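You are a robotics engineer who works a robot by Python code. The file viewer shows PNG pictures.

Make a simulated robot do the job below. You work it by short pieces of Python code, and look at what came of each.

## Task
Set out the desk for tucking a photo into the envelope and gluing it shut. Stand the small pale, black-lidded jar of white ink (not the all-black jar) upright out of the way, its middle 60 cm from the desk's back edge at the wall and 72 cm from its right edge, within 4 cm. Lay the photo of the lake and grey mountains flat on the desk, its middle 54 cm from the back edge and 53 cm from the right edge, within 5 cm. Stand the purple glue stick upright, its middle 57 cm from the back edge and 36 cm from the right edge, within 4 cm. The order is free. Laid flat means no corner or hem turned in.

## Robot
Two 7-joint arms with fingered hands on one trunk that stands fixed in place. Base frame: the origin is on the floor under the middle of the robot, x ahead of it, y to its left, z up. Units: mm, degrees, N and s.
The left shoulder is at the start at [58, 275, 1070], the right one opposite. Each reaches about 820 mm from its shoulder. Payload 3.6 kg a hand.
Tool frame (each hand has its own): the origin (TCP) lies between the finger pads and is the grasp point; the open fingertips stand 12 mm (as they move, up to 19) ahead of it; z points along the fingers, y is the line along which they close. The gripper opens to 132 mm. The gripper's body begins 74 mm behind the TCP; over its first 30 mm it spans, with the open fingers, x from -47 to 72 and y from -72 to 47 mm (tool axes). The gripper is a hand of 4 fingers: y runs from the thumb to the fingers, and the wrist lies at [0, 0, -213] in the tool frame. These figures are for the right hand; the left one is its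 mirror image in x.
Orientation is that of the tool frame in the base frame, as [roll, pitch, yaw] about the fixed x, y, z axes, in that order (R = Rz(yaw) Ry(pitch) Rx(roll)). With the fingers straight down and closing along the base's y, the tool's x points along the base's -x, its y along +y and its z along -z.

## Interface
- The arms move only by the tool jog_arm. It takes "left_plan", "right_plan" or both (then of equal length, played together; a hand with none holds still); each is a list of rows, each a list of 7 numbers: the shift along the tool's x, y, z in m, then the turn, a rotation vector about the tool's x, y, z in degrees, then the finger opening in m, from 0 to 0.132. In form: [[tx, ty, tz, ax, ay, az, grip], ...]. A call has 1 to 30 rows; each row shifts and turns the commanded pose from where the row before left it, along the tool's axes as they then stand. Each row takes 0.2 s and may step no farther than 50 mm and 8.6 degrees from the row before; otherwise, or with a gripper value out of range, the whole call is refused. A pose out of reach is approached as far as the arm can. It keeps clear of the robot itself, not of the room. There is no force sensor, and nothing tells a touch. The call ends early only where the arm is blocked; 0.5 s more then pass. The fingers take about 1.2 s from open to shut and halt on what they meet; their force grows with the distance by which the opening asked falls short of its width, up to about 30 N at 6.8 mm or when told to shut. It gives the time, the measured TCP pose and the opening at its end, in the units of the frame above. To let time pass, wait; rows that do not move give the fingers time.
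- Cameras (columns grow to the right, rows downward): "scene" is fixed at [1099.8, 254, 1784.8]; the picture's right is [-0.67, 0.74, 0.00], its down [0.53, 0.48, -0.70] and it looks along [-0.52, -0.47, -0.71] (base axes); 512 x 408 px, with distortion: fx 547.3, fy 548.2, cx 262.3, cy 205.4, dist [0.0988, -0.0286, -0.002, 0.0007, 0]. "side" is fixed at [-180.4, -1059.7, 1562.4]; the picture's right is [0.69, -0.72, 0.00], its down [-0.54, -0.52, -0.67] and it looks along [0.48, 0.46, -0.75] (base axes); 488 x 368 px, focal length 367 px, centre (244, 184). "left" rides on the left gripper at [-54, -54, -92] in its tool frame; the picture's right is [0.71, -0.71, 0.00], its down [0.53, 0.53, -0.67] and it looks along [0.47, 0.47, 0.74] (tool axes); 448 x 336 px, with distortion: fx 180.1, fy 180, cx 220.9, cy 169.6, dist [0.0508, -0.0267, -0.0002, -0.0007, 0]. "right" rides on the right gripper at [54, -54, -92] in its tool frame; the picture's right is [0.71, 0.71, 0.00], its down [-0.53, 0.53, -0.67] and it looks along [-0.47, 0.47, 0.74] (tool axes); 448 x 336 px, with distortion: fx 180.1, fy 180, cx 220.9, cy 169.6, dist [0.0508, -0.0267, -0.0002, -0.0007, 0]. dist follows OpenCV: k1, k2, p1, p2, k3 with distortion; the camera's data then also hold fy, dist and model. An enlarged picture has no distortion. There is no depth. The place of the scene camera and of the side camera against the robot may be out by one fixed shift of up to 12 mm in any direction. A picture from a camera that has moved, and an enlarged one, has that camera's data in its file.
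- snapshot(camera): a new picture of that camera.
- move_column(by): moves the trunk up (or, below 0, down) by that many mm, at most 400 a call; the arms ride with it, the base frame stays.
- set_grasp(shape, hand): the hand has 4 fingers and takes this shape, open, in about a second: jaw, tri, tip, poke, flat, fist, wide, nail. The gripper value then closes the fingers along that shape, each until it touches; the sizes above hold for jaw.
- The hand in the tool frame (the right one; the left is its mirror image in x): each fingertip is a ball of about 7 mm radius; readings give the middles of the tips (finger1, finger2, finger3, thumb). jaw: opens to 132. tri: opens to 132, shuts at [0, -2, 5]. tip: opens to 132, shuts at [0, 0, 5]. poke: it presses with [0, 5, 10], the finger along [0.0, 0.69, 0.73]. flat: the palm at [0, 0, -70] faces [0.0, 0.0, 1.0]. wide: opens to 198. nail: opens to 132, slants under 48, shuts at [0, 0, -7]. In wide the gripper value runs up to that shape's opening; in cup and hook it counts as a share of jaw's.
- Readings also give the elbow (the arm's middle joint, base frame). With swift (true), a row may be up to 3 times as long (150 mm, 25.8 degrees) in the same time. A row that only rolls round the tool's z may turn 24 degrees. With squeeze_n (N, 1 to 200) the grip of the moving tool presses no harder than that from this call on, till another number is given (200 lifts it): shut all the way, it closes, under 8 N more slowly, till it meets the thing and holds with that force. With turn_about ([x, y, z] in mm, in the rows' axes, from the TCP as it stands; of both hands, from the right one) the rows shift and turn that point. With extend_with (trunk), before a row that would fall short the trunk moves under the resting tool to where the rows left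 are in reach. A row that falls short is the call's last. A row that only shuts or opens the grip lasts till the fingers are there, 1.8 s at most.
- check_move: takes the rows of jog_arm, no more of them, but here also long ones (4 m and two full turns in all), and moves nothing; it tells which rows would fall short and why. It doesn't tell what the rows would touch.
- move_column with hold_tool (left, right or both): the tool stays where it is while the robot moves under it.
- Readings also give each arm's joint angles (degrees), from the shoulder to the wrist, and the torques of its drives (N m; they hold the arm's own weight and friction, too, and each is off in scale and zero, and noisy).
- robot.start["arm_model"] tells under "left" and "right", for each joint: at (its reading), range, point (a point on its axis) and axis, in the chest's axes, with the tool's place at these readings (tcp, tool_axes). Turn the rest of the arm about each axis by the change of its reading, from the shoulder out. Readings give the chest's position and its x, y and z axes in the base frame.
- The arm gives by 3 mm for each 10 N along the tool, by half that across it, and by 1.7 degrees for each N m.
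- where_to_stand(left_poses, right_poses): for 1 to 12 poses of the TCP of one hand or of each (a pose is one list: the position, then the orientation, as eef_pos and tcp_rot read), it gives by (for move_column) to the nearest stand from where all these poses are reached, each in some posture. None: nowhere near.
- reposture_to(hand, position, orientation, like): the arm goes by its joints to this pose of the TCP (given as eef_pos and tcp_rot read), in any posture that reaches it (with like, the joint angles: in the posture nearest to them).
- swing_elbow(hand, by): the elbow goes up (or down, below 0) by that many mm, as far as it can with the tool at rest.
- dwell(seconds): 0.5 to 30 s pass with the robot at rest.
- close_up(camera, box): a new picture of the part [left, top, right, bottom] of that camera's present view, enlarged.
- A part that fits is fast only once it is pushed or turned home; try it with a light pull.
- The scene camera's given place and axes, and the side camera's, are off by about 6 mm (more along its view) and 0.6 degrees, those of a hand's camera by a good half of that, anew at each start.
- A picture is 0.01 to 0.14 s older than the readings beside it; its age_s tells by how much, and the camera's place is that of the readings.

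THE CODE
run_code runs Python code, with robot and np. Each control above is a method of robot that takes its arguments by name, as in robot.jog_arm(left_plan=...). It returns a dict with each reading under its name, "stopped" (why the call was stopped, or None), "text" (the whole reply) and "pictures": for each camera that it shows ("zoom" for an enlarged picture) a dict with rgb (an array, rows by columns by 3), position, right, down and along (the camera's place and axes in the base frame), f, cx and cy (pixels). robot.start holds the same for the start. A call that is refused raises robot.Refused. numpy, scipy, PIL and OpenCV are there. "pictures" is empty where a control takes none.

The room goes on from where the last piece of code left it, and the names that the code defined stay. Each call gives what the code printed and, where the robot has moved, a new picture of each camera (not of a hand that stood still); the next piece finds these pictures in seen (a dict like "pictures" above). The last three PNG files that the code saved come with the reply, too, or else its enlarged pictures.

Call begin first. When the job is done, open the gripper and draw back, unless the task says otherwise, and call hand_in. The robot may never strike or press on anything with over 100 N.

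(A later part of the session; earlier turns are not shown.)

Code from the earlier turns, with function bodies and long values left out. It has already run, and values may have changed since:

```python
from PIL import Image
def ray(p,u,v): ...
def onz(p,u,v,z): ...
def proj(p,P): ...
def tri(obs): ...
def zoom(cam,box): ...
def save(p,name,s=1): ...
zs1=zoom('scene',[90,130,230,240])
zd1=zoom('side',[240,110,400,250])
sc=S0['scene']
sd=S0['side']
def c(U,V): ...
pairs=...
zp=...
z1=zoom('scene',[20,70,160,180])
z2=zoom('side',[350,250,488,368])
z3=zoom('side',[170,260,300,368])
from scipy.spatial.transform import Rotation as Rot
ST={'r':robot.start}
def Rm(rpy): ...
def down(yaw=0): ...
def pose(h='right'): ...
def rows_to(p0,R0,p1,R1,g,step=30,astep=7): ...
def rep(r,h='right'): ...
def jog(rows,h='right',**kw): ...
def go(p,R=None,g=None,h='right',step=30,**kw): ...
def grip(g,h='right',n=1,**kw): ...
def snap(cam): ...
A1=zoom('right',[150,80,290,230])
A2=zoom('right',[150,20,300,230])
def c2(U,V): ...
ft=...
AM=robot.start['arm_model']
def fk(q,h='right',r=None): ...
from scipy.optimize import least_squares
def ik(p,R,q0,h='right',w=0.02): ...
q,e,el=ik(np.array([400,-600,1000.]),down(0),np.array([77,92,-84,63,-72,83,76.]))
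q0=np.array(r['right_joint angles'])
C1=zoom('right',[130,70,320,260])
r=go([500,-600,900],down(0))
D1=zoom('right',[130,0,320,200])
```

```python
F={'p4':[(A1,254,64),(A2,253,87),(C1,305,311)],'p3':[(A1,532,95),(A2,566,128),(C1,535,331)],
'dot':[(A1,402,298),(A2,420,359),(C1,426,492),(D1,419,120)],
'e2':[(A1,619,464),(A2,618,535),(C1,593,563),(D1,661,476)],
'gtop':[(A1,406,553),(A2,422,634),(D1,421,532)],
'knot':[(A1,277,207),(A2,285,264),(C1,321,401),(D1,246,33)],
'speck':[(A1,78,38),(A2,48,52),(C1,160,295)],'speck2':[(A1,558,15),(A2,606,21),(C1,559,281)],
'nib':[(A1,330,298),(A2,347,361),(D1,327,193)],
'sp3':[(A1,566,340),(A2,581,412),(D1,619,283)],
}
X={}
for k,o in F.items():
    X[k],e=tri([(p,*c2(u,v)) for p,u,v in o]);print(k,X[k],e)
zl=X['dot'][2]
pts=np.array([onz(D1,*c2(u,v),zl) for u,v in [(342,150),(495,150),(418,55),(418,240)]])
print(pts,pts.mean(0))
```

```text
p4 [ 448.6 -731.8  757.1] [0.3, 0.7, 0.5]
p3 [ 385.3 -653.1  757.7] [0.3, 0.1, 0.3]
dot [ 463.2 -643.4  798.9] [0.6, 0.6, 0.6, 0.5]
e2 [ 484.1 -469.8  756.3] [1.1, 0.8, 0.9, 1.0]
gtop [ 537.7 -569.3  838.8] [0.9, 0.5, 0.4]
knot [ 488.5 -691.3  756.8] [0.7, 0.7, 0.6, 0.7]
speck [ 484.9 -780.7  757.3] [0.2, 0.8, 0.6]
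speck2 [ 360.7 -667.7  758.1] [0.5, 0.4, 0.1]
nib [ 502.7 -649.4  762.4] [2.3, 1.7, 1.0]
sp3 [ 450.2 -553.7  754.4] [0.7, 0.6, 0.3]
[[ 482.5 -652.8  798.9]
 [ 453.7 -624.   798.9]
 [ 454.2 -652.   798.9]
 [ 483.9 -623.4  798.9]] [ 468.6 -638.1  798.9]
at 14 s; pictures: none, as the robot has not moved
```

```python
from PIL import ImageDraw
def tips(h='right'):
    p,R=pose(h); return [p+R@np.array(t) for t in ST['r'][h+'_fingertips']]
def mark(p,pts,name,s=2,col='red',rad=None):
    im=Image.fromarray(np.array(p['rgb']).astype(np.uint8)); im=im.resize((int(im.width*s),int(im.height*s)),Image.BICUBIC); d=ImageDraw.Draw(im)
    for i,P in enumerate(pts):
        u,v=(proj(p,P)+.5)*s-.5
        d.line([u-5,v,u+5,v],fill=col);d.line([u,v-5,u,v+5],fill=col)
        if rad:
            rr=rad*p['f']*s/((np.array(P)-p['position'])@p['along']); d.ellipse([u-rr,v-rr,u+rr,v+rr],outline=col)
    im.save(name)
T=tips();print(T)
E1=zoom('scene',[120,120,220,200]);E2=zoom('side',[255,90,345,160]);E3=snap('right')
mark(E1,T,'a.png',rad=7);mark(E2,T,'b.png',rad=7);mark(E3,T,'c.png',rad=7)
```

```text
[array([ 428.3, -599.1,  896.1]), array([ 500.4, -526.9,  895.2]), array([ 572.1, -598.8,  895.4]), array([ 499. , -672.2,  896.1])]
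at 14 s; pictures: a.png, b.png, c.png
```

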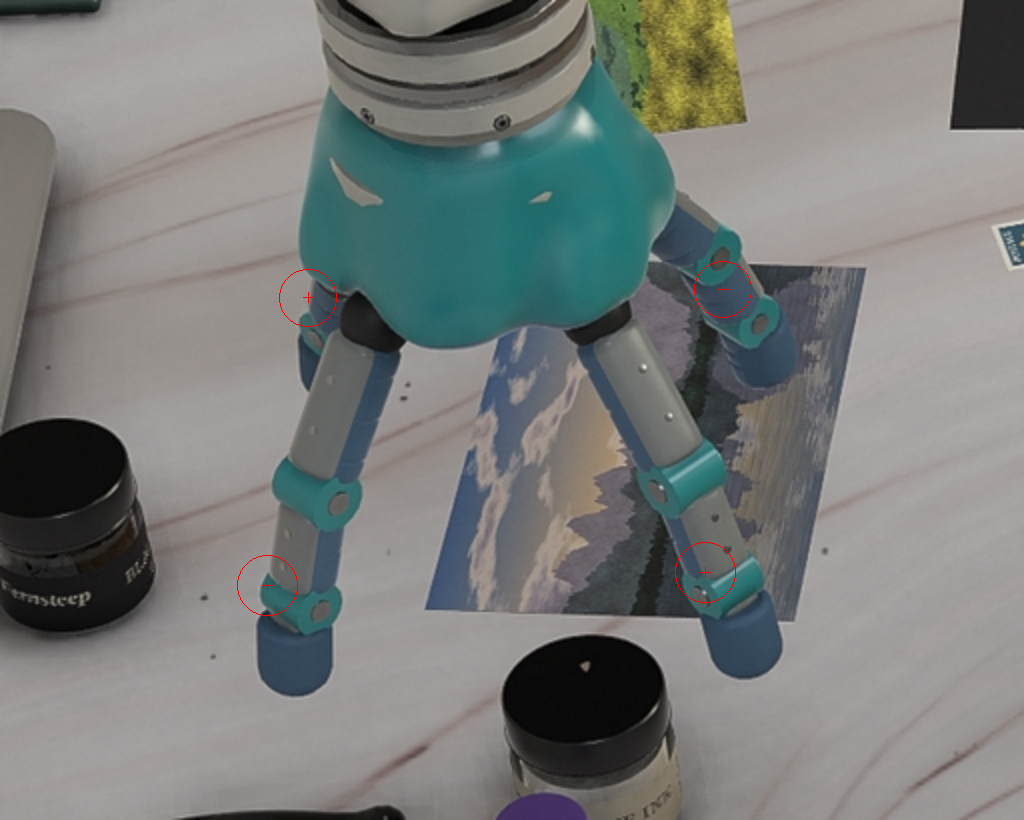

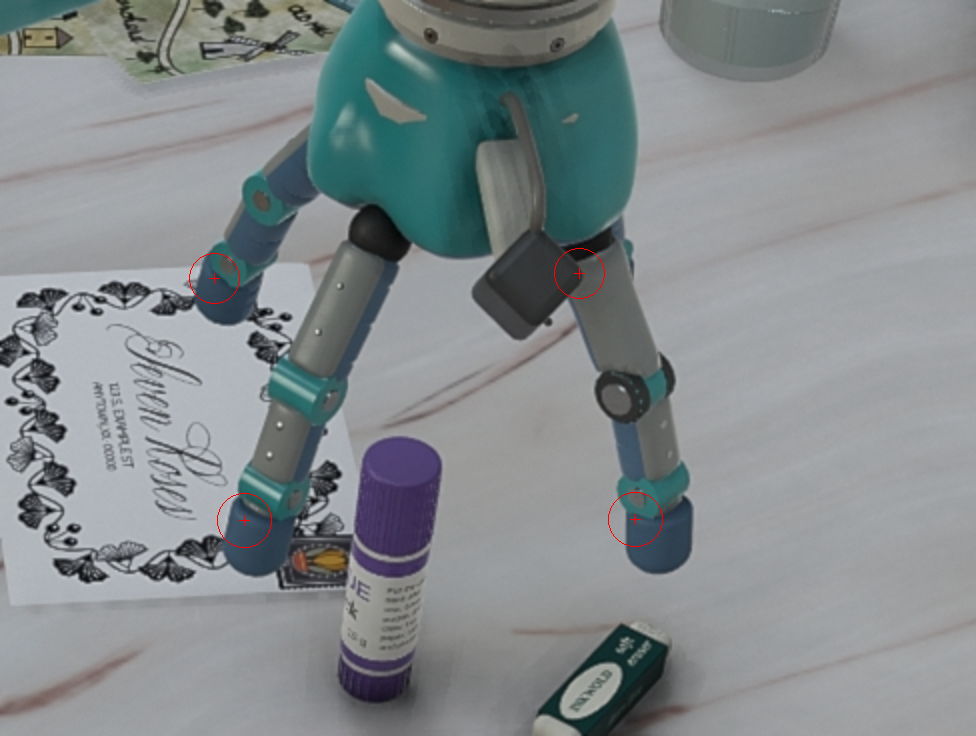

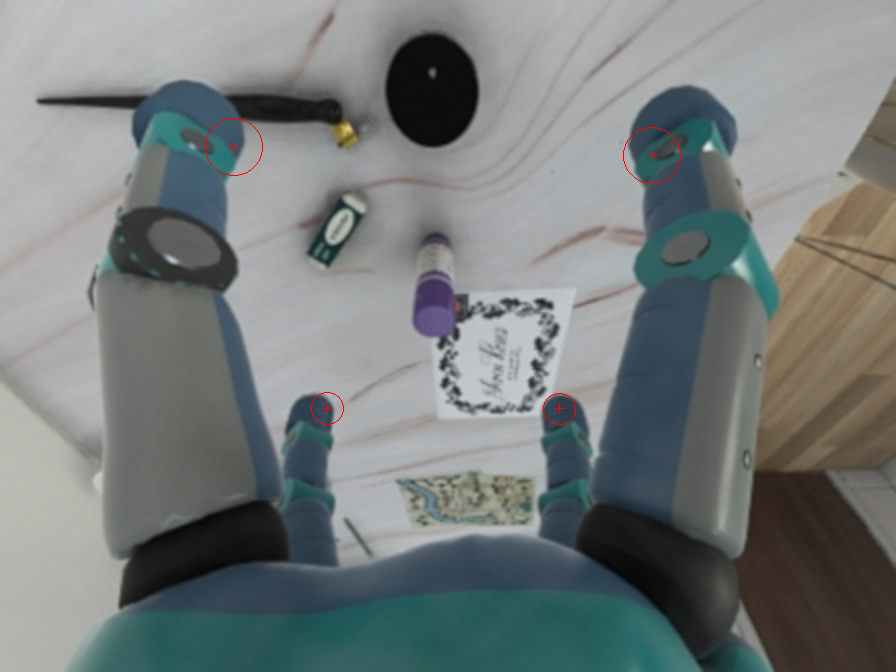

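```python
r=go([510,-590,920],down(90))
G0=snap('right');G1=zoom('right',[110,0,340,230]);save(G1,'a.png',2)
r=go([520,-580,905],down(179))
I0=snap('right');I1=zoom('right',[120,40,330,240]);save(I1,'b.png',2);save(I0,'c.png',2.5)
```

```text
t 17.2 pos [508.8, -590.6, 919.7] rot [179.6, 0.1, -89.9] w 131.9 stopped None q [90.2, 81.4, -88.1, 57.1, -73.4, 89.5, -6.3]
t 20.2 pos [521.9, -581.0, 904.5] rot [179.9, -0.2, -1.0] w 131.9 stopped None q [85.3, 79.1, -82.5, 57.2, -76.3, 88.3, -93.2]
at 20 s; pictures: scene, right, side, a.png, b.png, c.png
```

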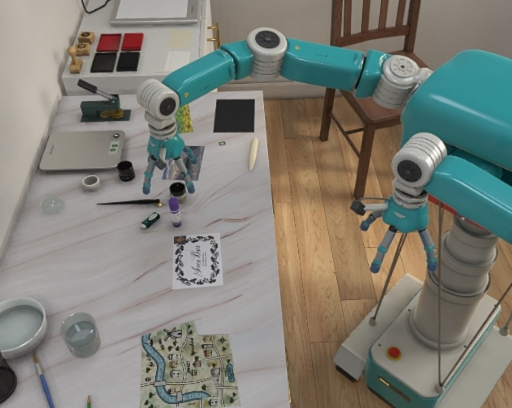

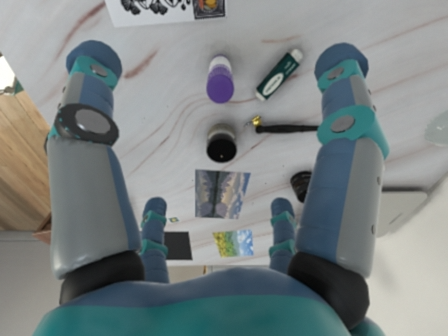

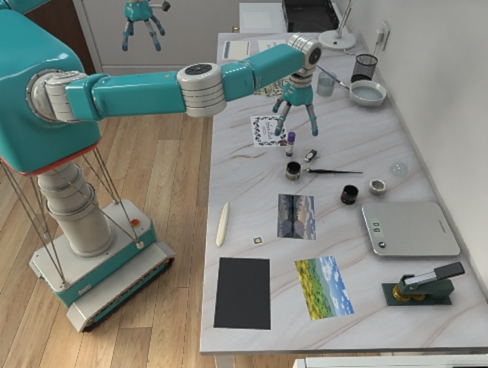

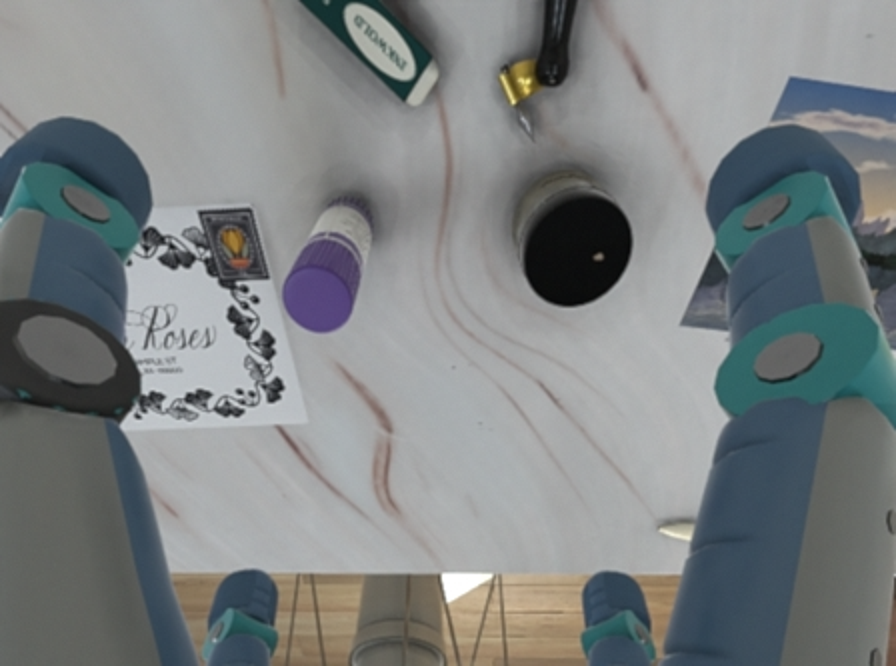

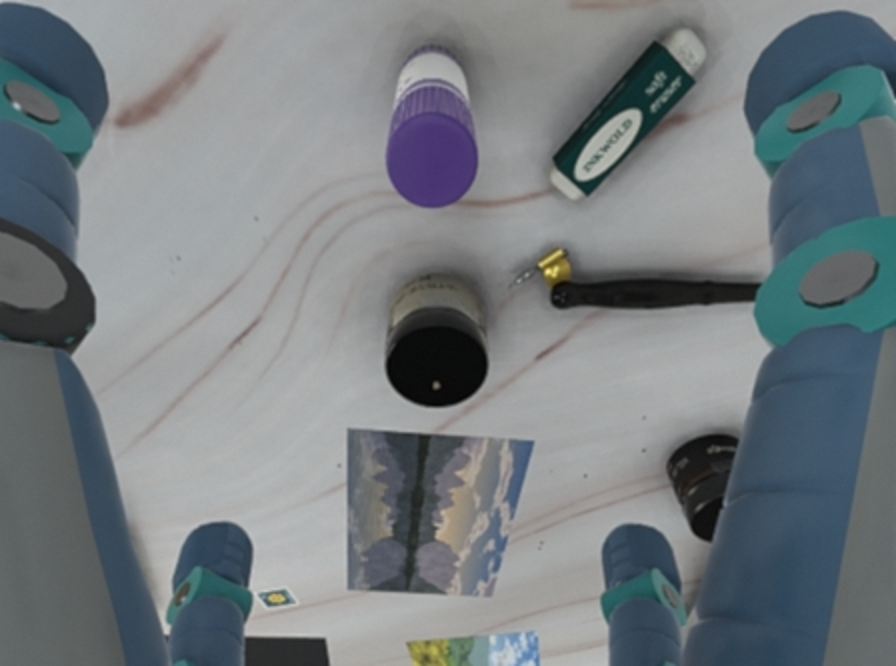

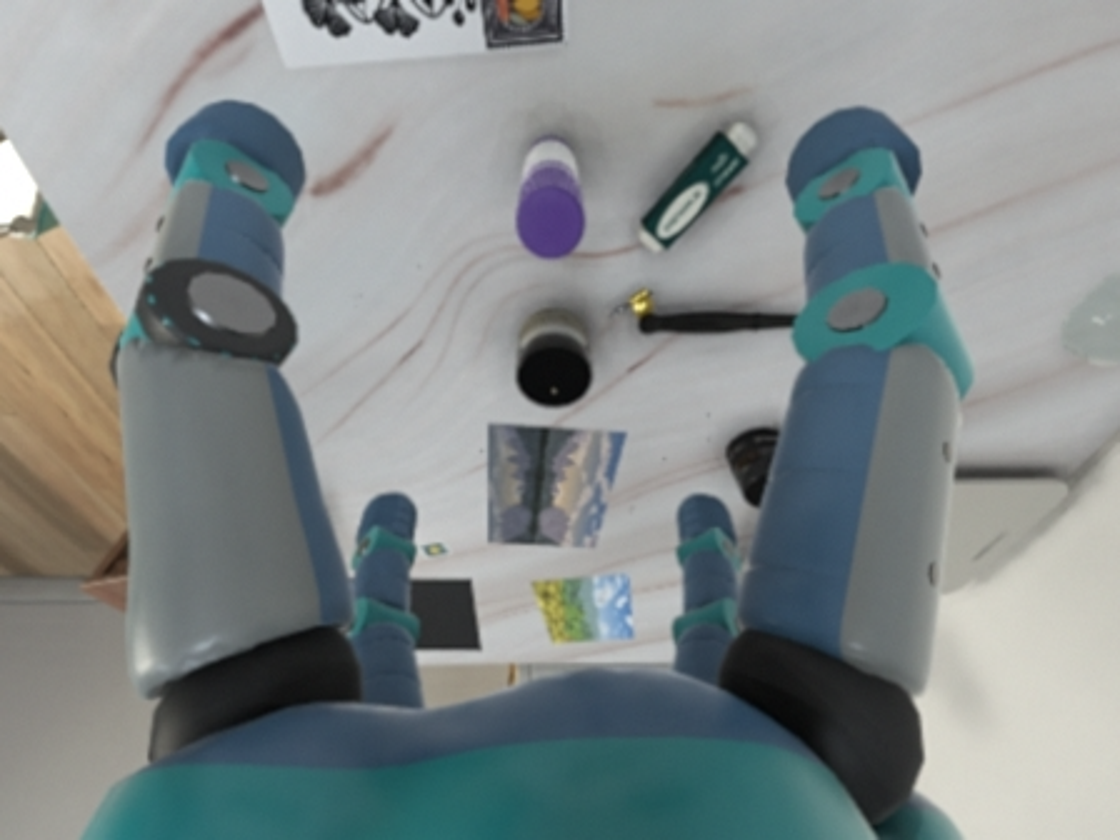

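```python
OB={}  # name -> list of (camkey,pic,u,v)
def add(k,cam,p,u,v): OB.setdefault(k,[]).append((cam,p,u,v))
for k,o in F.items():
    for p,u,v in o: add(k,'right',p,*c2(u,v))
for k,(u,v) in {'p4':(790,77),'p3':(680,325),'dot':(598,257),'e2':(307,423),'e1':(254,205),'gtop':(317,298),'knot':(638,76),'sp3':(454,367),'nib':(534,142),'sp4':(868,35)}.items(): add(k,'right',G1,*c2(u,v))
for k,(u,v) in {'p4':(535,441),'p3':(348,429),'p2':(348,589),'p1':(492,597),'dot':(436,385),'gtop':(432,160),'knot':(546,352),'sp3':(256,218),'nib':(510,288),'speck2':(339,465),'speck':(642,475),'stamp':(277,598),'blk4':(326,638),'g3':(406,641),'g4':(538,632)}.items(): add(k,'right',I1,*c2(u,v))
for k,(u,v) in {'e2':(286,68),'e1':(568,49),'blk1':(482,649),'g1':(635,639),'g2':(554,644)}.items(): add(k,'right',I0,*c(u,v))
add('e3','right',A1,*c2(598,633));add('e4','right',A1,*c2(422,639))
del OB['sp4']
for k,(a,b) in pairs.items():
    if k=='pen': continue
    add(k,'scene',sc,*c(*a));add(k,'side',sd,*c(*b))
for k in('p1','p2','p3','p4'):
    add(k,'scene',zs1,*zp[k][0]);add(k,'side',zd1,*zp[k][1])
add('gtop','scene',zs1,302,262);add('gtop','side',E2,*c2(402,461));add('dot','scene',E1,*c2(585,666));add('dot','side',zd1,176,152)
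add('speck2','scene',E1,*c2(825,551));add('speck','scene',E1,*c2(205,597));add('knot','scene',E1,*c2(416,751))
TIPOB=[('scene',E1,T[2],c2(295,660)),('scene',E1,T[1],c2(746,643)),('scene',E1,T[0],c2(762,352)),('side',E2,T[0],c2(258,544)),('side',E2,T[3],c2(659,542)),('side',E2,T[1],c2(226,295))]
names=list(OB);CAM=['right','scene','side']
def corr(p,d):
    B=np.array([p['right'],p['down'],p['along']]).T
    q=dict(p);q['position']=np.array(p['position'])+B@d[:3]
    B2=B@Rot.from_rotvec(np.radians(d[3:])).as_matrix()
    q['right'],q['down'],q['along']=B2.T;return q
free={'dot','gtop','nib'}
x0=np.r_[np.zeros(18),753,np.concatenate([tri([(p,u,v) for _,p,u,v in OB[k]])[0] for k in names])]
def res(x,verbose=False):
    D={k:x[6*i:6*i+6] for i,k in enumerate(CAM)};out=[]
    out+=list(D['right']/[3.5,3.5,6,.35,.35,.35])+list(D['scene']/[10,10,14,.6,.6,.6])+list(D['side']/[10,10,14,.6,.6,.6])
    for i,k in enumerate(names):
        P=x[19+3*i:22+3*i];es=[]
        if k not in free: out.append((P[2]-x[18])/0.3)
        for cam,p,u,v in OB[k]:
            q=corr(p,D[cam]);e=(proj(q,P)-[u,v])/q['f']*1000/(3 if cam=='right' else 0.8);out+=list(e);es.append(round(float(np.linalg.norm(e)),1))
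        if verbose: print(k,P,es)
    for cam,p,P,uv in TIPOB:
        q=corr(p,D[cam]);e=(proj(q,P)-uv)/q['f']*1000/2;out+=list(e)
        if verbose: print('tip',e)
    return np.array(out)
s=least_squares(res,x0,loss='soft_l1');res(s.x,True)
DC={k:s.x[6*i:6*i+6] for i,k in enumerate(CAM)};ZD=s.x[18]
print({k:np.round(v,2).tolist() for k,v in DC.items()},ZD)
PT={k:s.x[19+3*i:22+3*i] for i,k in enumerate(names)}
```

```text
p4 [ 451.1 -727.2  751. ] [0.1, 1.0, 0.7, 0.6, 0.6, 0.8, 1.1]
p3 [ 387.5 -648.4  751. ] [0.1, 0.4, 1.4, 0.2, 0.8, 0.6, 1.4]
dot [ 465.4 -638.6  793.7] [0.7, 0.9, 0.7, 0.5, 1.0, 0.4, 0.4, 0.6]
e2 [ 485.8 -464.1  751.1] [1.2, 1.2, 0.6, 0.5, 0.8, 1.0, 0.8, 0.9]
gtop [ 538.  -566.   836.1] [1.2, 0.5, 1.0, 0.5, 0.4, 0.5, 0.2]
knot [ 491.1 -686.5  750.9] [0.3, 1.2, 0.6, 1.4, 2.6, 1.6, 1.0]
speck [ 487.6 -776.4  751.1] [0.3, 0.8, 1.0, 12.8, 1.4]
speck2 [ 362.5 -662.6  751. ] [0.7, 0.7, 1.3, 0.6, 0.9]
nib [ 504.6 -644.3  756.8] [2.3, 1.8, 0.2, 0.8, 0.9]
sp3 [ 451.8 -549.7  751. ] [0.7, 0.9, 0.5, 0.2, 0.4]
e1 [ 570.8 -542.8  751.1] [1.8, 1.6, 3.1, 6.9]
p2 [ 270.8 -743.5  751. ] [0.4, 0.9, 0.6]
p1 [ 334.  -822.5  751. ] [0.2, 0.6, 0.2]
stamp [ 227.2 -713.   751.1] [0.6, 1.3, 0.9]
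blk4 [ 208.  -771.6  751.1] [0.3, 1.7, 0.5]
g3 [ 246.6 -820.5  751. ] [0.4, 0.3, 0.3]
g4 [ 326.  -881.3  751.1] [1.1, 0.5, 0.8]
blk1 [  77.2 -888.3  751. ] [1.6, 0.9, 0.4]
g1 [  236.4 -1001.8   751.1] [0.5, 1.4, 0.4]
g2 [ 156.4 -940.2  751.1] [0.3, 1.4, 0.5]
e3 [ 595.3 -342.3  751.1] [0.7, 0.4, 0.7]
e4 [ 681.7 -422.3  751.1] [0.3, 0.5, 0.3]
deskFR [ -62.4 -812.2  751. ] [1.6, 0.3]
blk2 [  -7.3 -794.7  751.1] [0.9, 0.3]
blk3 [ 122.3 -678.1  751.1] [0.7, 0.3]
tip [ 0.9 -0.1]
tip [-0.4 -0.1]
tip [-0.5  0.5]
tip [ 0.5 -0.4]
tip [-0.8  0.1]
tip [0.5 0.1]
{'right': [0.84, 0.71, 6.46, 0.11, 0.22, -0.01], 'scene': [-3.43, -7.96, -1.65, 0.3, -0.22, 0.43], 'side': [-14.43, -8.69, 1.56, -0.23, 0.61, -0.37]} 751.0454903091921
at 20 s; pictures: none, as the robot has not moved
```

```python
def C(p,cam): return corr(p,DC[cam])
scC,sdC=C(sc,'scene'),C(sd,'side')
FRONT=np.array([onz(scC,*c(657,227),ZD),onz(scC,*c(724,1010),ZD),onz(sdC,*c(501,880),ZD),onz(sdC,*c(546,83),ZD),onz(C(G1,'right'),*c2(200,573),ZD),onz(C(G1,'right'),*c2(660,574),ZD)])
print(FRONT)
m=FRONT[:,:2].mean(0);U=np.linalg.svd(FRONT[:,:2]-m)[2][0];U*=np.sign(U[0]);N=np.array([-U[1],U[0]]);print(np.degrees(np.arctan2(U[1],U[0])))
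O=PT['deskFR'][:2]
def sf(P): return np.array([(np.array(P)[:2]-O)@U,-(np.array(P)[:2]-m)@N])
print('front',[sf(p) for p in FRONT])
print('back scene',[sf(onz(scC,*c(*a),ZD)) for a in [(157,240),(0,668),(78,455)]],sf(onz(C(z1,'scene'),154,100,ZD)),sf(onz(C(z1,'scene'),50,410,ZD)))
print('back side',[sf(onz(sdC,*c(*a),ZD)) for a in [(900,82),(1215,768),(1095,505)]],[sf(onz(C(z2,'side'),*a,ZD)) for a in [(487,160),(414,15)]])
print('right',sf(onz(C(z2,'side'),487,303,ZD)),sf(onz(C(z3,'side'),125,312,ZD)),[sf(onz(C(I0,'right'),*c(*a),ZD)) for a in [(430,663),(665,663)]])
for k in PT: print(k,sf(PT[k]))
zl=PT['dot'][2]
for P_,l in ((D1,[(342,150),(495,150),(418,55),(418,240)]),(G1,[(524,252),(632,245),(580,195),(572,306)]),(I1,[(386,365),(488,365),(437,326),(437,406)])):
    pts=np.array([onz(C(P_,'right'),*c2(u,v),zl) for u,v in l]);print('lid',pts.mean(0),np.linalg.norm(pts[0]-pts[1]),np.linalg.norm(pts[2]-pts[3]))
print('glue dia',np.linalg.norm(onz(C(I1,'right'),*c2(387,160),836)-onz(C(I1,'right'),*c2(478,160),836)))
print('folder',[sf(onz(sdC,*c(*a),ZD+3)) for a in [(570,504),(548,615),(571,550),(549,550)]])
zb1=zoom('scene',[0,140,80,280]);zb2=zoom('side',[380,110,470,230])
```

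```text
[[ -60.5 -808.8  751. ]
 [ 709.6  -43.4  751. ]
 [ -62.4 -812.4  751. ]
 [ 941.2  186.1  751. ]
 [ 460.8 -292.   751. ]
 [ 211.6 -540.1  751. ]]
44.84209526655878
front [array([ 3.7, -0.8]), array([1089.5,   -0.5]), array([-0.1,  0.4]), array([1415.6,    0.1]), array([737.8,   0.4]), array([386.2,   0.5])]
back scene [array([  2.4, 656.6]), array([713.9, 658.3]), array([416.5, 659.2])] [  4.7 657.3] [411.9 652.1]
back side [array([1423.1,  667.9]), array([ 87.9, 653.5]), array([399.2, 657.7])] [array([101.1, 664.4]), array([225.1, 661.4])]
right [ -0.7 616.8] [0.1 0.3] [array([11.1, 80. ]), array([  2.1, 393.5])]
p4 [424.  302.1]
p3 [434.5 201.4]
dot [496.6 249.3]
e2 [634.2 140. ]
gtop [599.3 249.1]
knot [481.1 301.5]
speck [415.2 362.7]
speck2 [406.8 193.8]
nib [520.4 281. ]
sp3 [549.7 176.7]
e1 [638.9 255.7]
p2 [284.7 186.5]
p1 [273.8 287. ]
stamp [275.2 134.1]
blk4 [220.3 162.1]
g3 [213.2 224. ]
g4 [226.7 323.2]
blk1 [ 45.3 152.7]
g1 [ 78.1 345.4]
g2 [ 64.9 245.3]
e3 [797.6 130.8]
e4 [802.5 248.5]
deskFR [0.  0.3]
blk2 [51.4 26.6]
blk3 [225.5  35.4]
lid [ 470.8 -633.8  793.7] 40.86235073736439 41.434718278367065
lid [ 472.7 -633.4  793.7] 41.46915671692575 41.68073183851138
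lid [ 472.  -632.6  793.7] 40.96086530434977 39.57420136450024
glue dia 22.57721901211582
folder [array([404.3,  54.8]), array([257.9,  33.6]), array([340. ,  56.5]), array([340.2,  32.5])]
at 20 s; pictures: 038_zoom.png, 039_zoom.png
```

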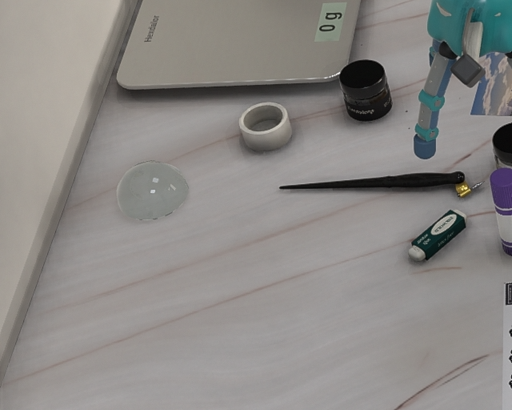

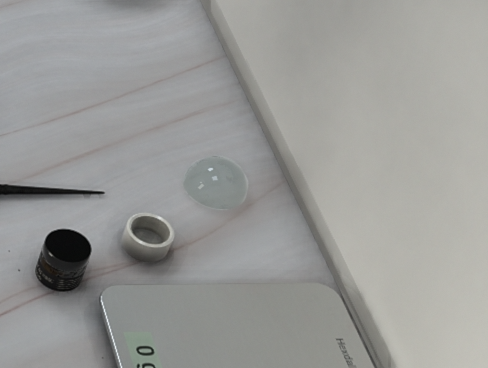

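```python
print([sf(onz(C(zb1,'scene'),*a,ZD)) for a in [(0,385),(60,205),(100,88)]],[sf(onz(C(zb2,'side'),*a,ZD)) for a in [(203,10),(280,165),(328,265)]])
DEP=657.
O2=O-((O-m)@N)*N
def W(s,fd,z=None): 
    xy=O2+U*s-N*fd; return np.array([xy[0],xy[1],ZD if z is None else z])
GJ=W(720,DEP-600);GP=W(530,DEP-540);GG=W(360,DEP-570);print(GJ,GP,GG)
JAR=np.array([471.8,-633.3]);GLUE=PT['gtop'][:2];print(sf(JAR))
line=[W(s_,DEP) for s_ in range(0,1500,100)]+[W(0,f) for f in range(0,660,100)]
mark(scC,[GJ,GP,GG]+line,'a.png',2);mark(sdC,[GJ,GP,GG]+line,'b.png',2)
mark(C(zb2,'side'),[W(s_,DEP) for s_ in range(300,900,50)],'c.png',2)
```

```text
[array([729.5, 657.5]), array([525.6, 661.5]), array([367.4, 663.6])] [array([808.6, 655.1]), array([552.1, 659.2]), array([418.9, 659.7])]
[ 488.1 -344.7  751. ] [ 395.7 -521.2  751. ] [ 254.  -619.9  751. ]
[504.9 250.1]
at 20 s; pictures: a.png, b.png, c.png
```

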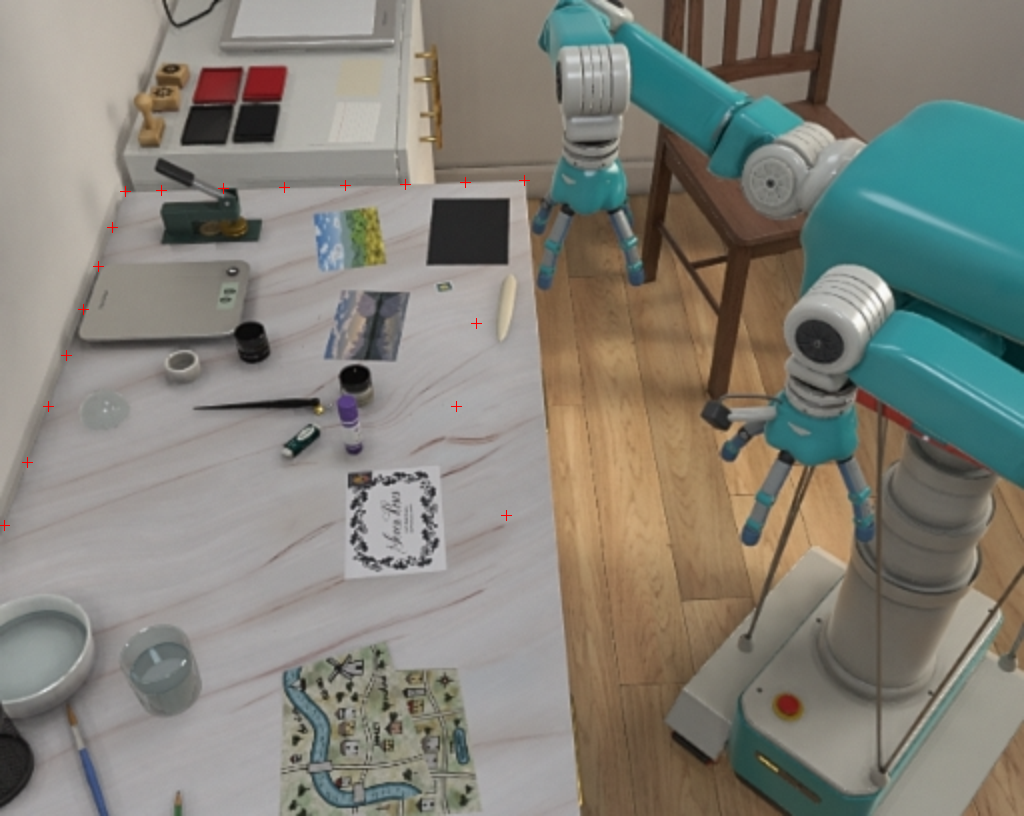

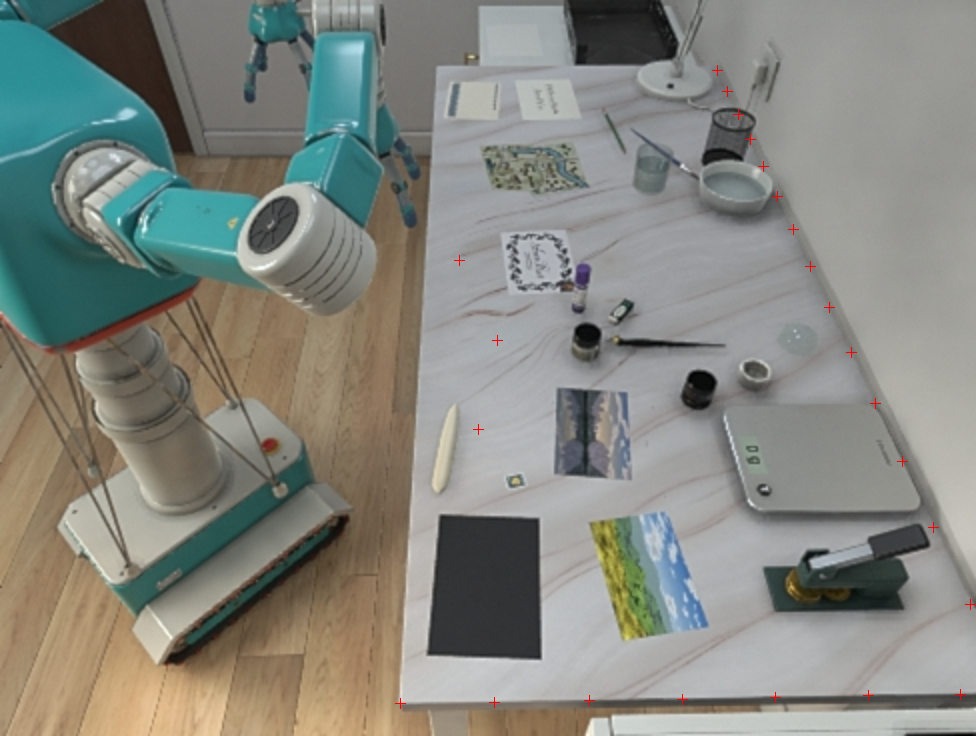

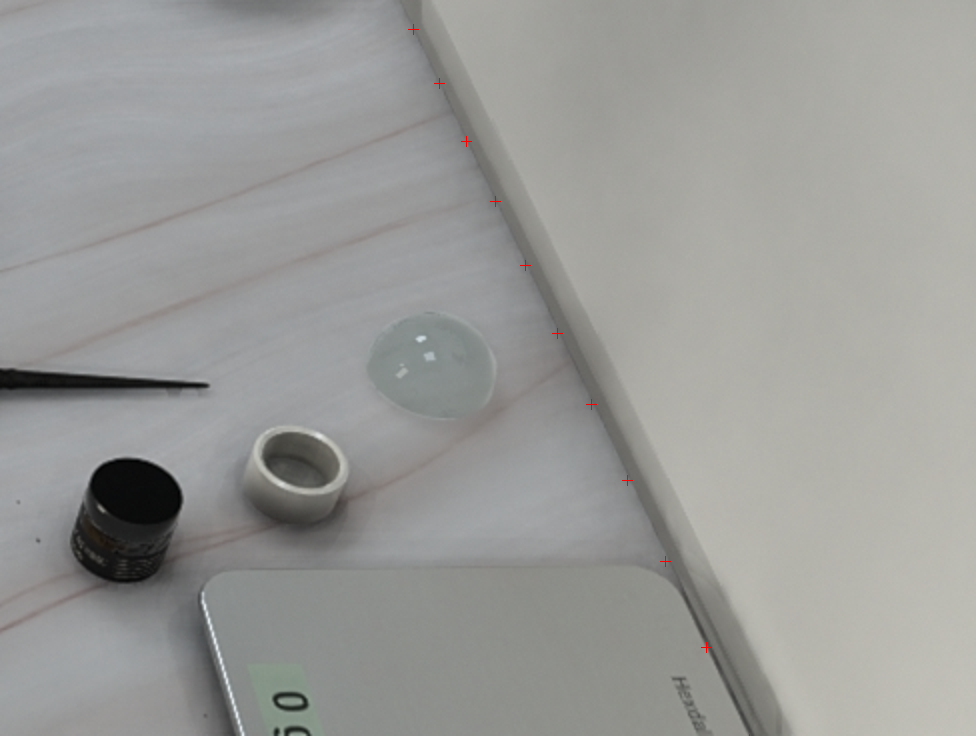

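```python
DEP=659.
GJ=W(720,DEP-600);GP=W(530,DEP-540);GG=W(360,DEP-570)
def goto(p,R,g=None,step=30,tol=0.8,h='right',**kw):
    r=go(p,R,g,h,step,**kw)
    P,RR=pose(h)
    if not r['stopped'] and (np.linalg.norm(P-p)>tol*2 or np.degrees(Rot.from_matrix(RR.T@R).magnitude())>0.5):
        r=go(p,R,g,h,step)
    return r
r=go([*JAR,900],down(100))
r=goto(np.array([*JAR,880]),down(18),g=0.068)
print(r['right_fingertips'])
r=goto(np.array([*JAR,830]),down(18),step=15)
print(r['right_fingertips'])
a=zoom('scene',[130,140,220,230]);b=zoom('side',[255,115,345,195]);h=snap('right')
mark(C(a,'scene'),tips(),'a.png',rad=8);mark(C(b,'side'),tips(),'b.png',rad=8);mark(C(h,'right'),[[*JAR,793.7]],'c.png')
```

```text
t 22.9 pos [469.5, -632.7, 899.3] rot [-180.0, 0.1, -80.2] w 131.9 stopped None q [85.6, 88.3, -88.6, 61.0, -72.1, 85.5, -20.5]
t 25.7 pos [473.3, -632.0, 880.4] rot [-179.9, 0.0, -162.2] w 67.6 stopped None q [85.7, 87.2, -93.0, 60.8, -70.1, 81.8, 61.2]
t 26.2 pos [471.2, -633.9, 880.9] rot [-179.9, 0.1, -162.1] w 67.6 stopped None q [85.7, 87.5, -93.0, 61.1, -70.1, 81.7, 61.1]
[[40.2, -0.1, 4.9], [0.5, 40.1, 4.8], [-40.0, 0.2, 5.7], [-0.1, -40.9, 4.6]]
t 27.4 pos [473.6, -633.5, 830.3] rot [-180.0, 0.1, -161.6] w 67.6 stopped None q [79.8, 85.4, -93.3, 61.0, -68.9, 75.3, 60.3]
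t 27.9 pos [470.5, -633.4, 829.2] rot [-180.0, -0.1, -162.1] w 67.6 stopped None q [79.6, 85.8, -93.3, 61.6, -69.0, 75.1, 61.1]
[[40.2, -0.1, 4.9], [0.5, 40.1, 4.8], [-40.0, 0.2, 5.7], [-0.1, -40.9, 4.6]]
at 28 s; pictures: scene, right, side, a.png, b.png, c.png
```

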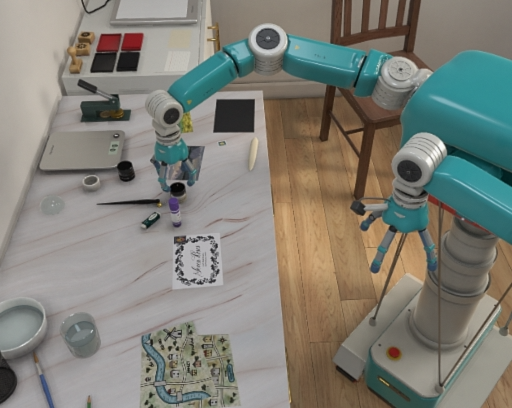

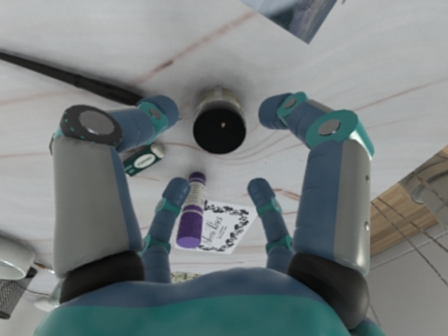

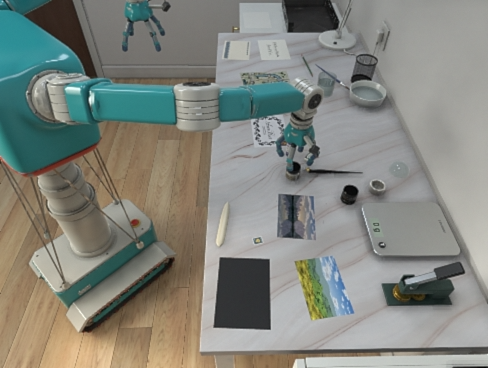

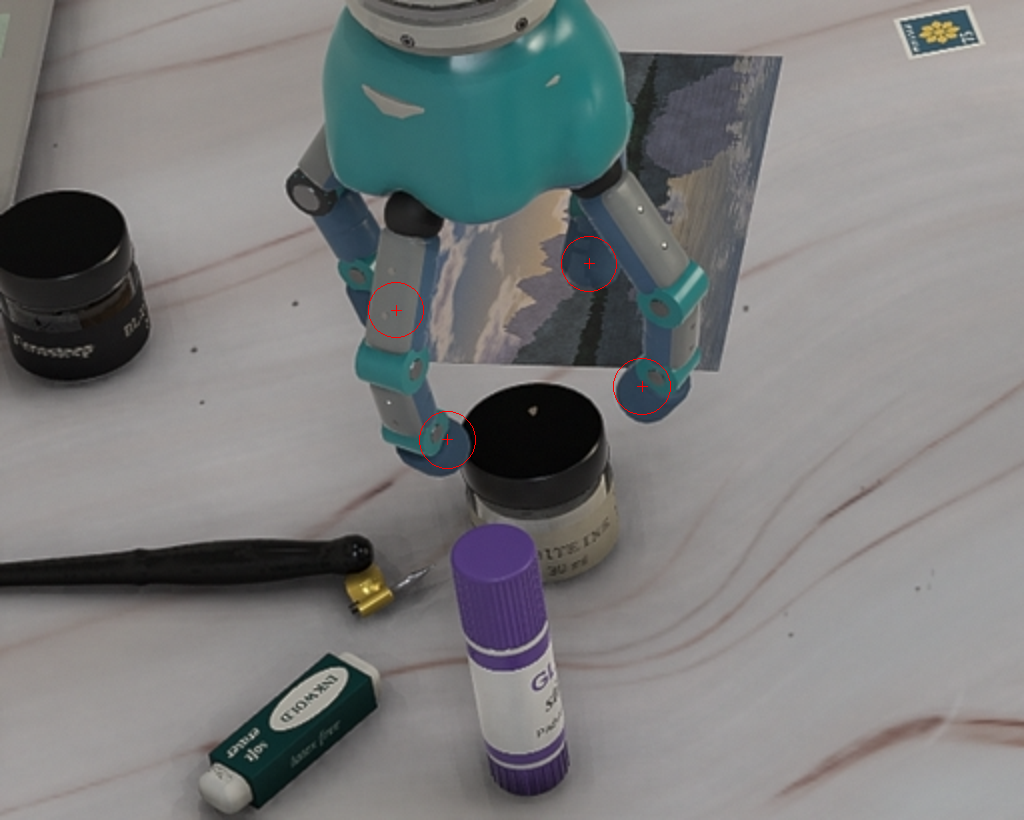

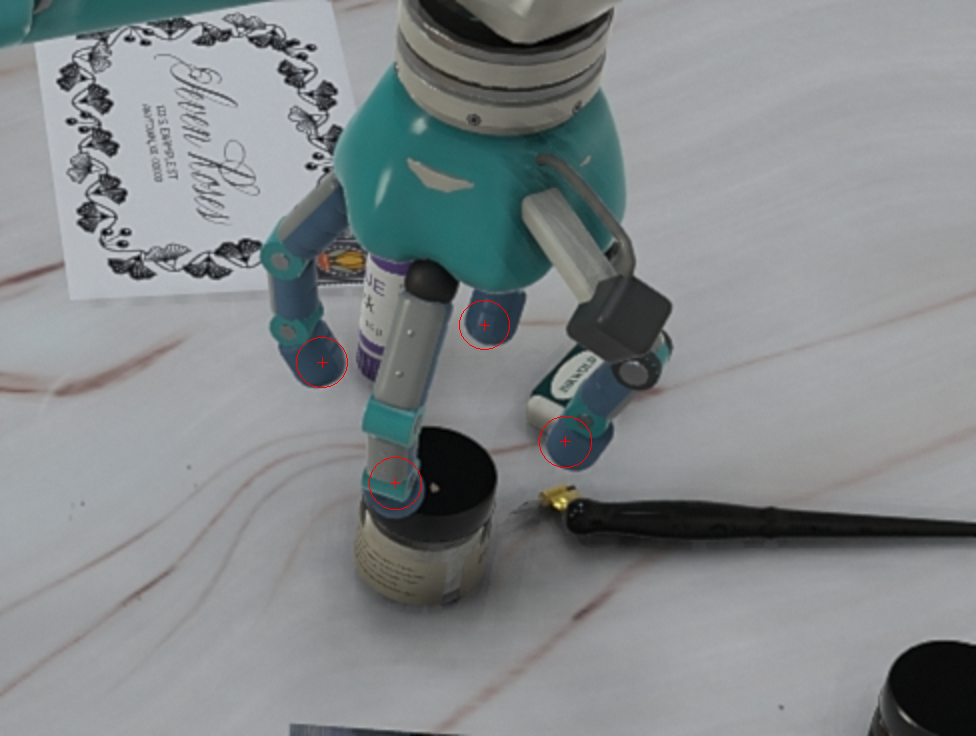

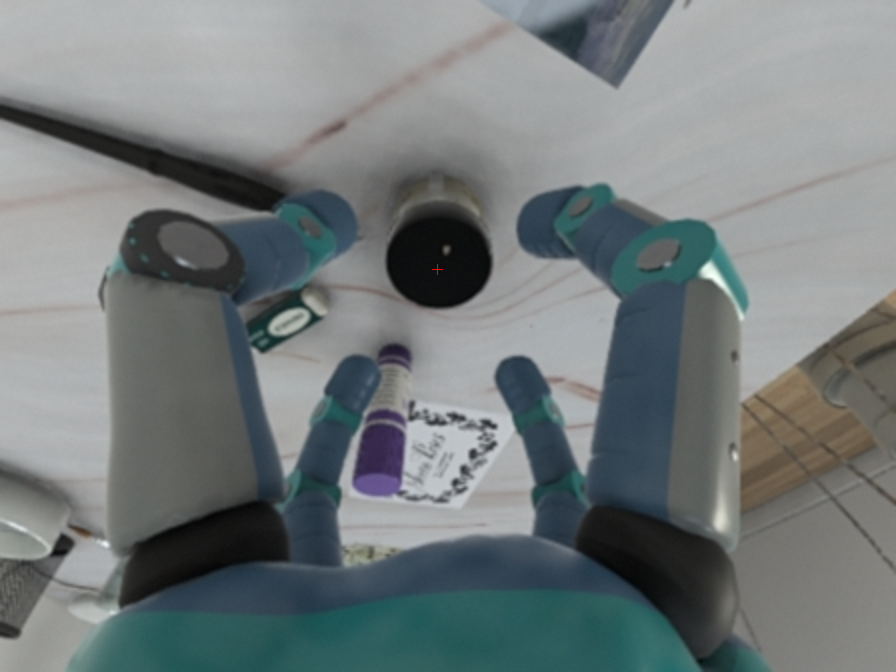

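```python
def rel(d,g=None,step=10,h='right',**kw):
    p,R=pose(h); return go(p+np.array(d,float),R,g,h,step,**kw)
r=rel([0.5,0,-35],step=12)
r=rel([0,0,773-pose()[0][2]],step=7)
print(r['right_joint torques'])
def look(bs,bd,pts=[]):
    a=zoom('scene',bs);b=zoom('side',bd)
    mark(C(a,'scene'),pts,'a.png');mark(C(b,'side'),pts,'b.png');return a,b
def around(P,w=45):
    out=[]
    for p in (scC,sdC):
        u,v=proj(p,P);out.append([int(u-w),int(v-w*.8),int(u+w),int(v+w*.8)])
    return out
_=look(*around([*JAR,790]))
```

```text
t 29.1 pos [470.8, -632.7, 793.5] rot [180.0, 0.0, -162.0] w 67.6 stopped None q [75.6, 83.6, -93.5, 60.4, -68.2, 70.9, 60.5]
t 30.0 pos [470.8, -633.8, 772.9] rot [180.0, 0.0, -162.0] w 67.6 stopped None q [73.2, 82.2, -93.5, 59.5, -67.7, 68.6, 60.1]
[11.01, 6.47, 4.27, -2.84, 0.23, -0.08, -0.04]
at 30 s; pictures: scene, right, side, a.png, b.png
```

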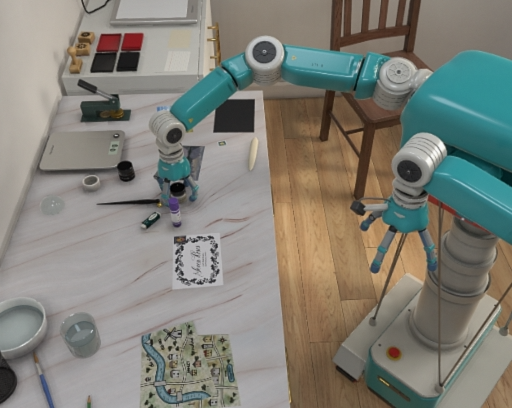

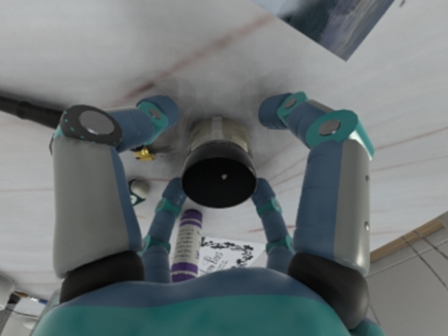

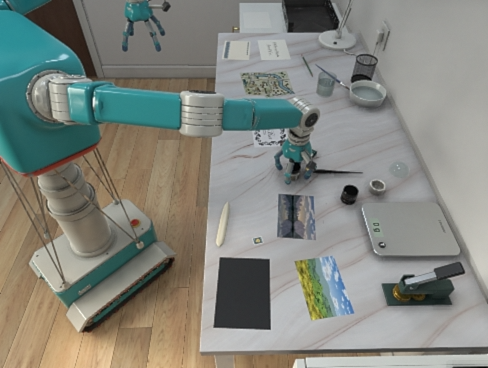

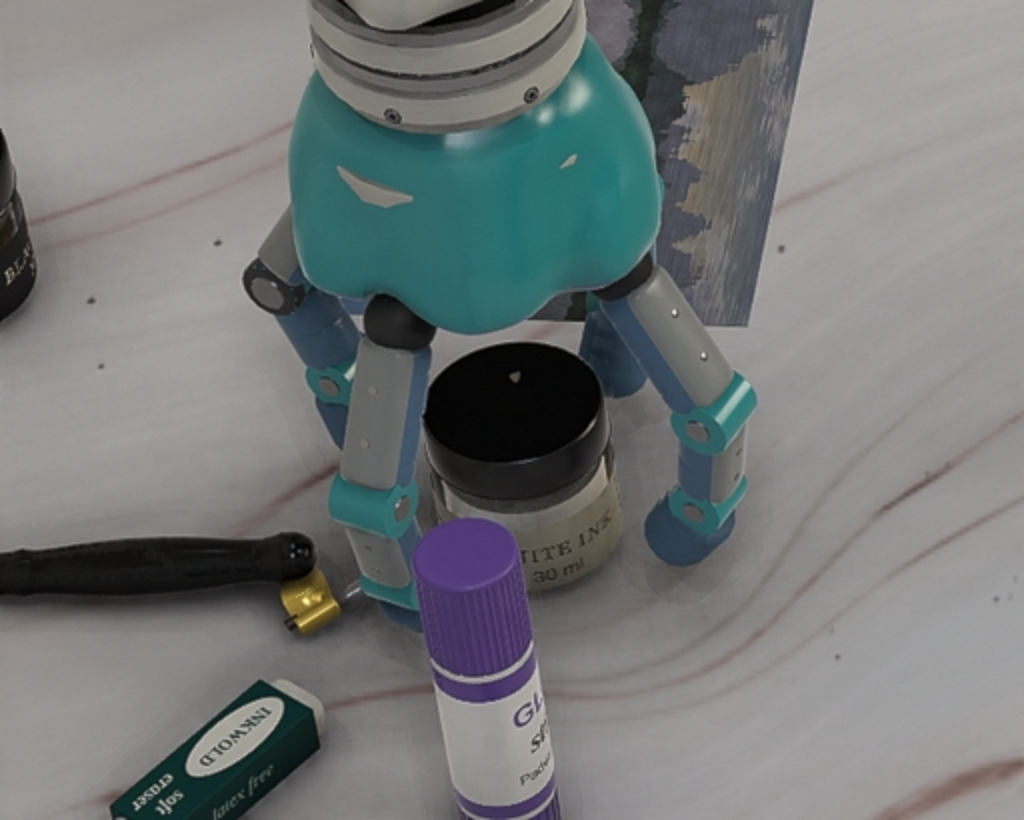

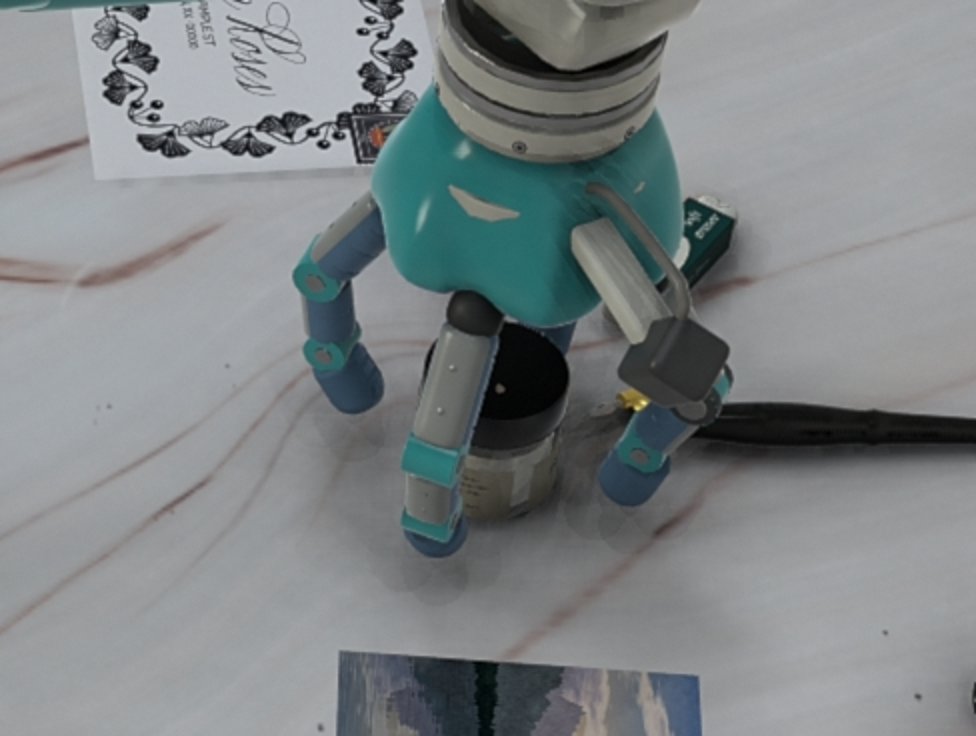

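```python
r=rel([0,0,-1.5])
r=grip(0.0,squeeze_n=12);print(r['right_fingertips'])
ZG=pose()[0][2];print('grasp pose',pose()[0])
r=rel([0,0,25],step=7);print(r['right_fingertips'])
_=look(*around([*JAR,800]))
```

```text
t 30.5 pos [472.2, -633.6, 772.8] rot [180.0, 0.0, -162.0] w 67.6 stopped None q [73.1, 82.0, -93.5, 59.1, -67.6, 68.6, 59.9]
t 33.4 pos [472.3, -633.1, 773.3] rot [180.0, 0.0, -162.0] w 36.5 stopped None q [73.2, 82.0, -93.5, 59.3, -67.7, 68.6, 60.1]
[[23.9, 0.3, 5.6], [-0.1, 24.0, 4.5], [-23.3, -0.4, 4.7], [0.2, -23.4, 4.9]]
grasp pose [ 472.3 -633.1  773.3]
t 34.7 pos [472.1, -634.3, 797.9] rot [180.0, 0.0, -162.0] w 36.4 stopped None q [75.8, 83.7, -92.9, 60.3, -68.5, 71.6, 60.6]
[[23.9, 0.3, 5.6], [-0.1, 24.0, 4.5], [-23.3, -0.4, 4.7], [0.2, -23.4, 4.9]]
at 35 s; pictures: scene, right, side, a.png, b.png
```

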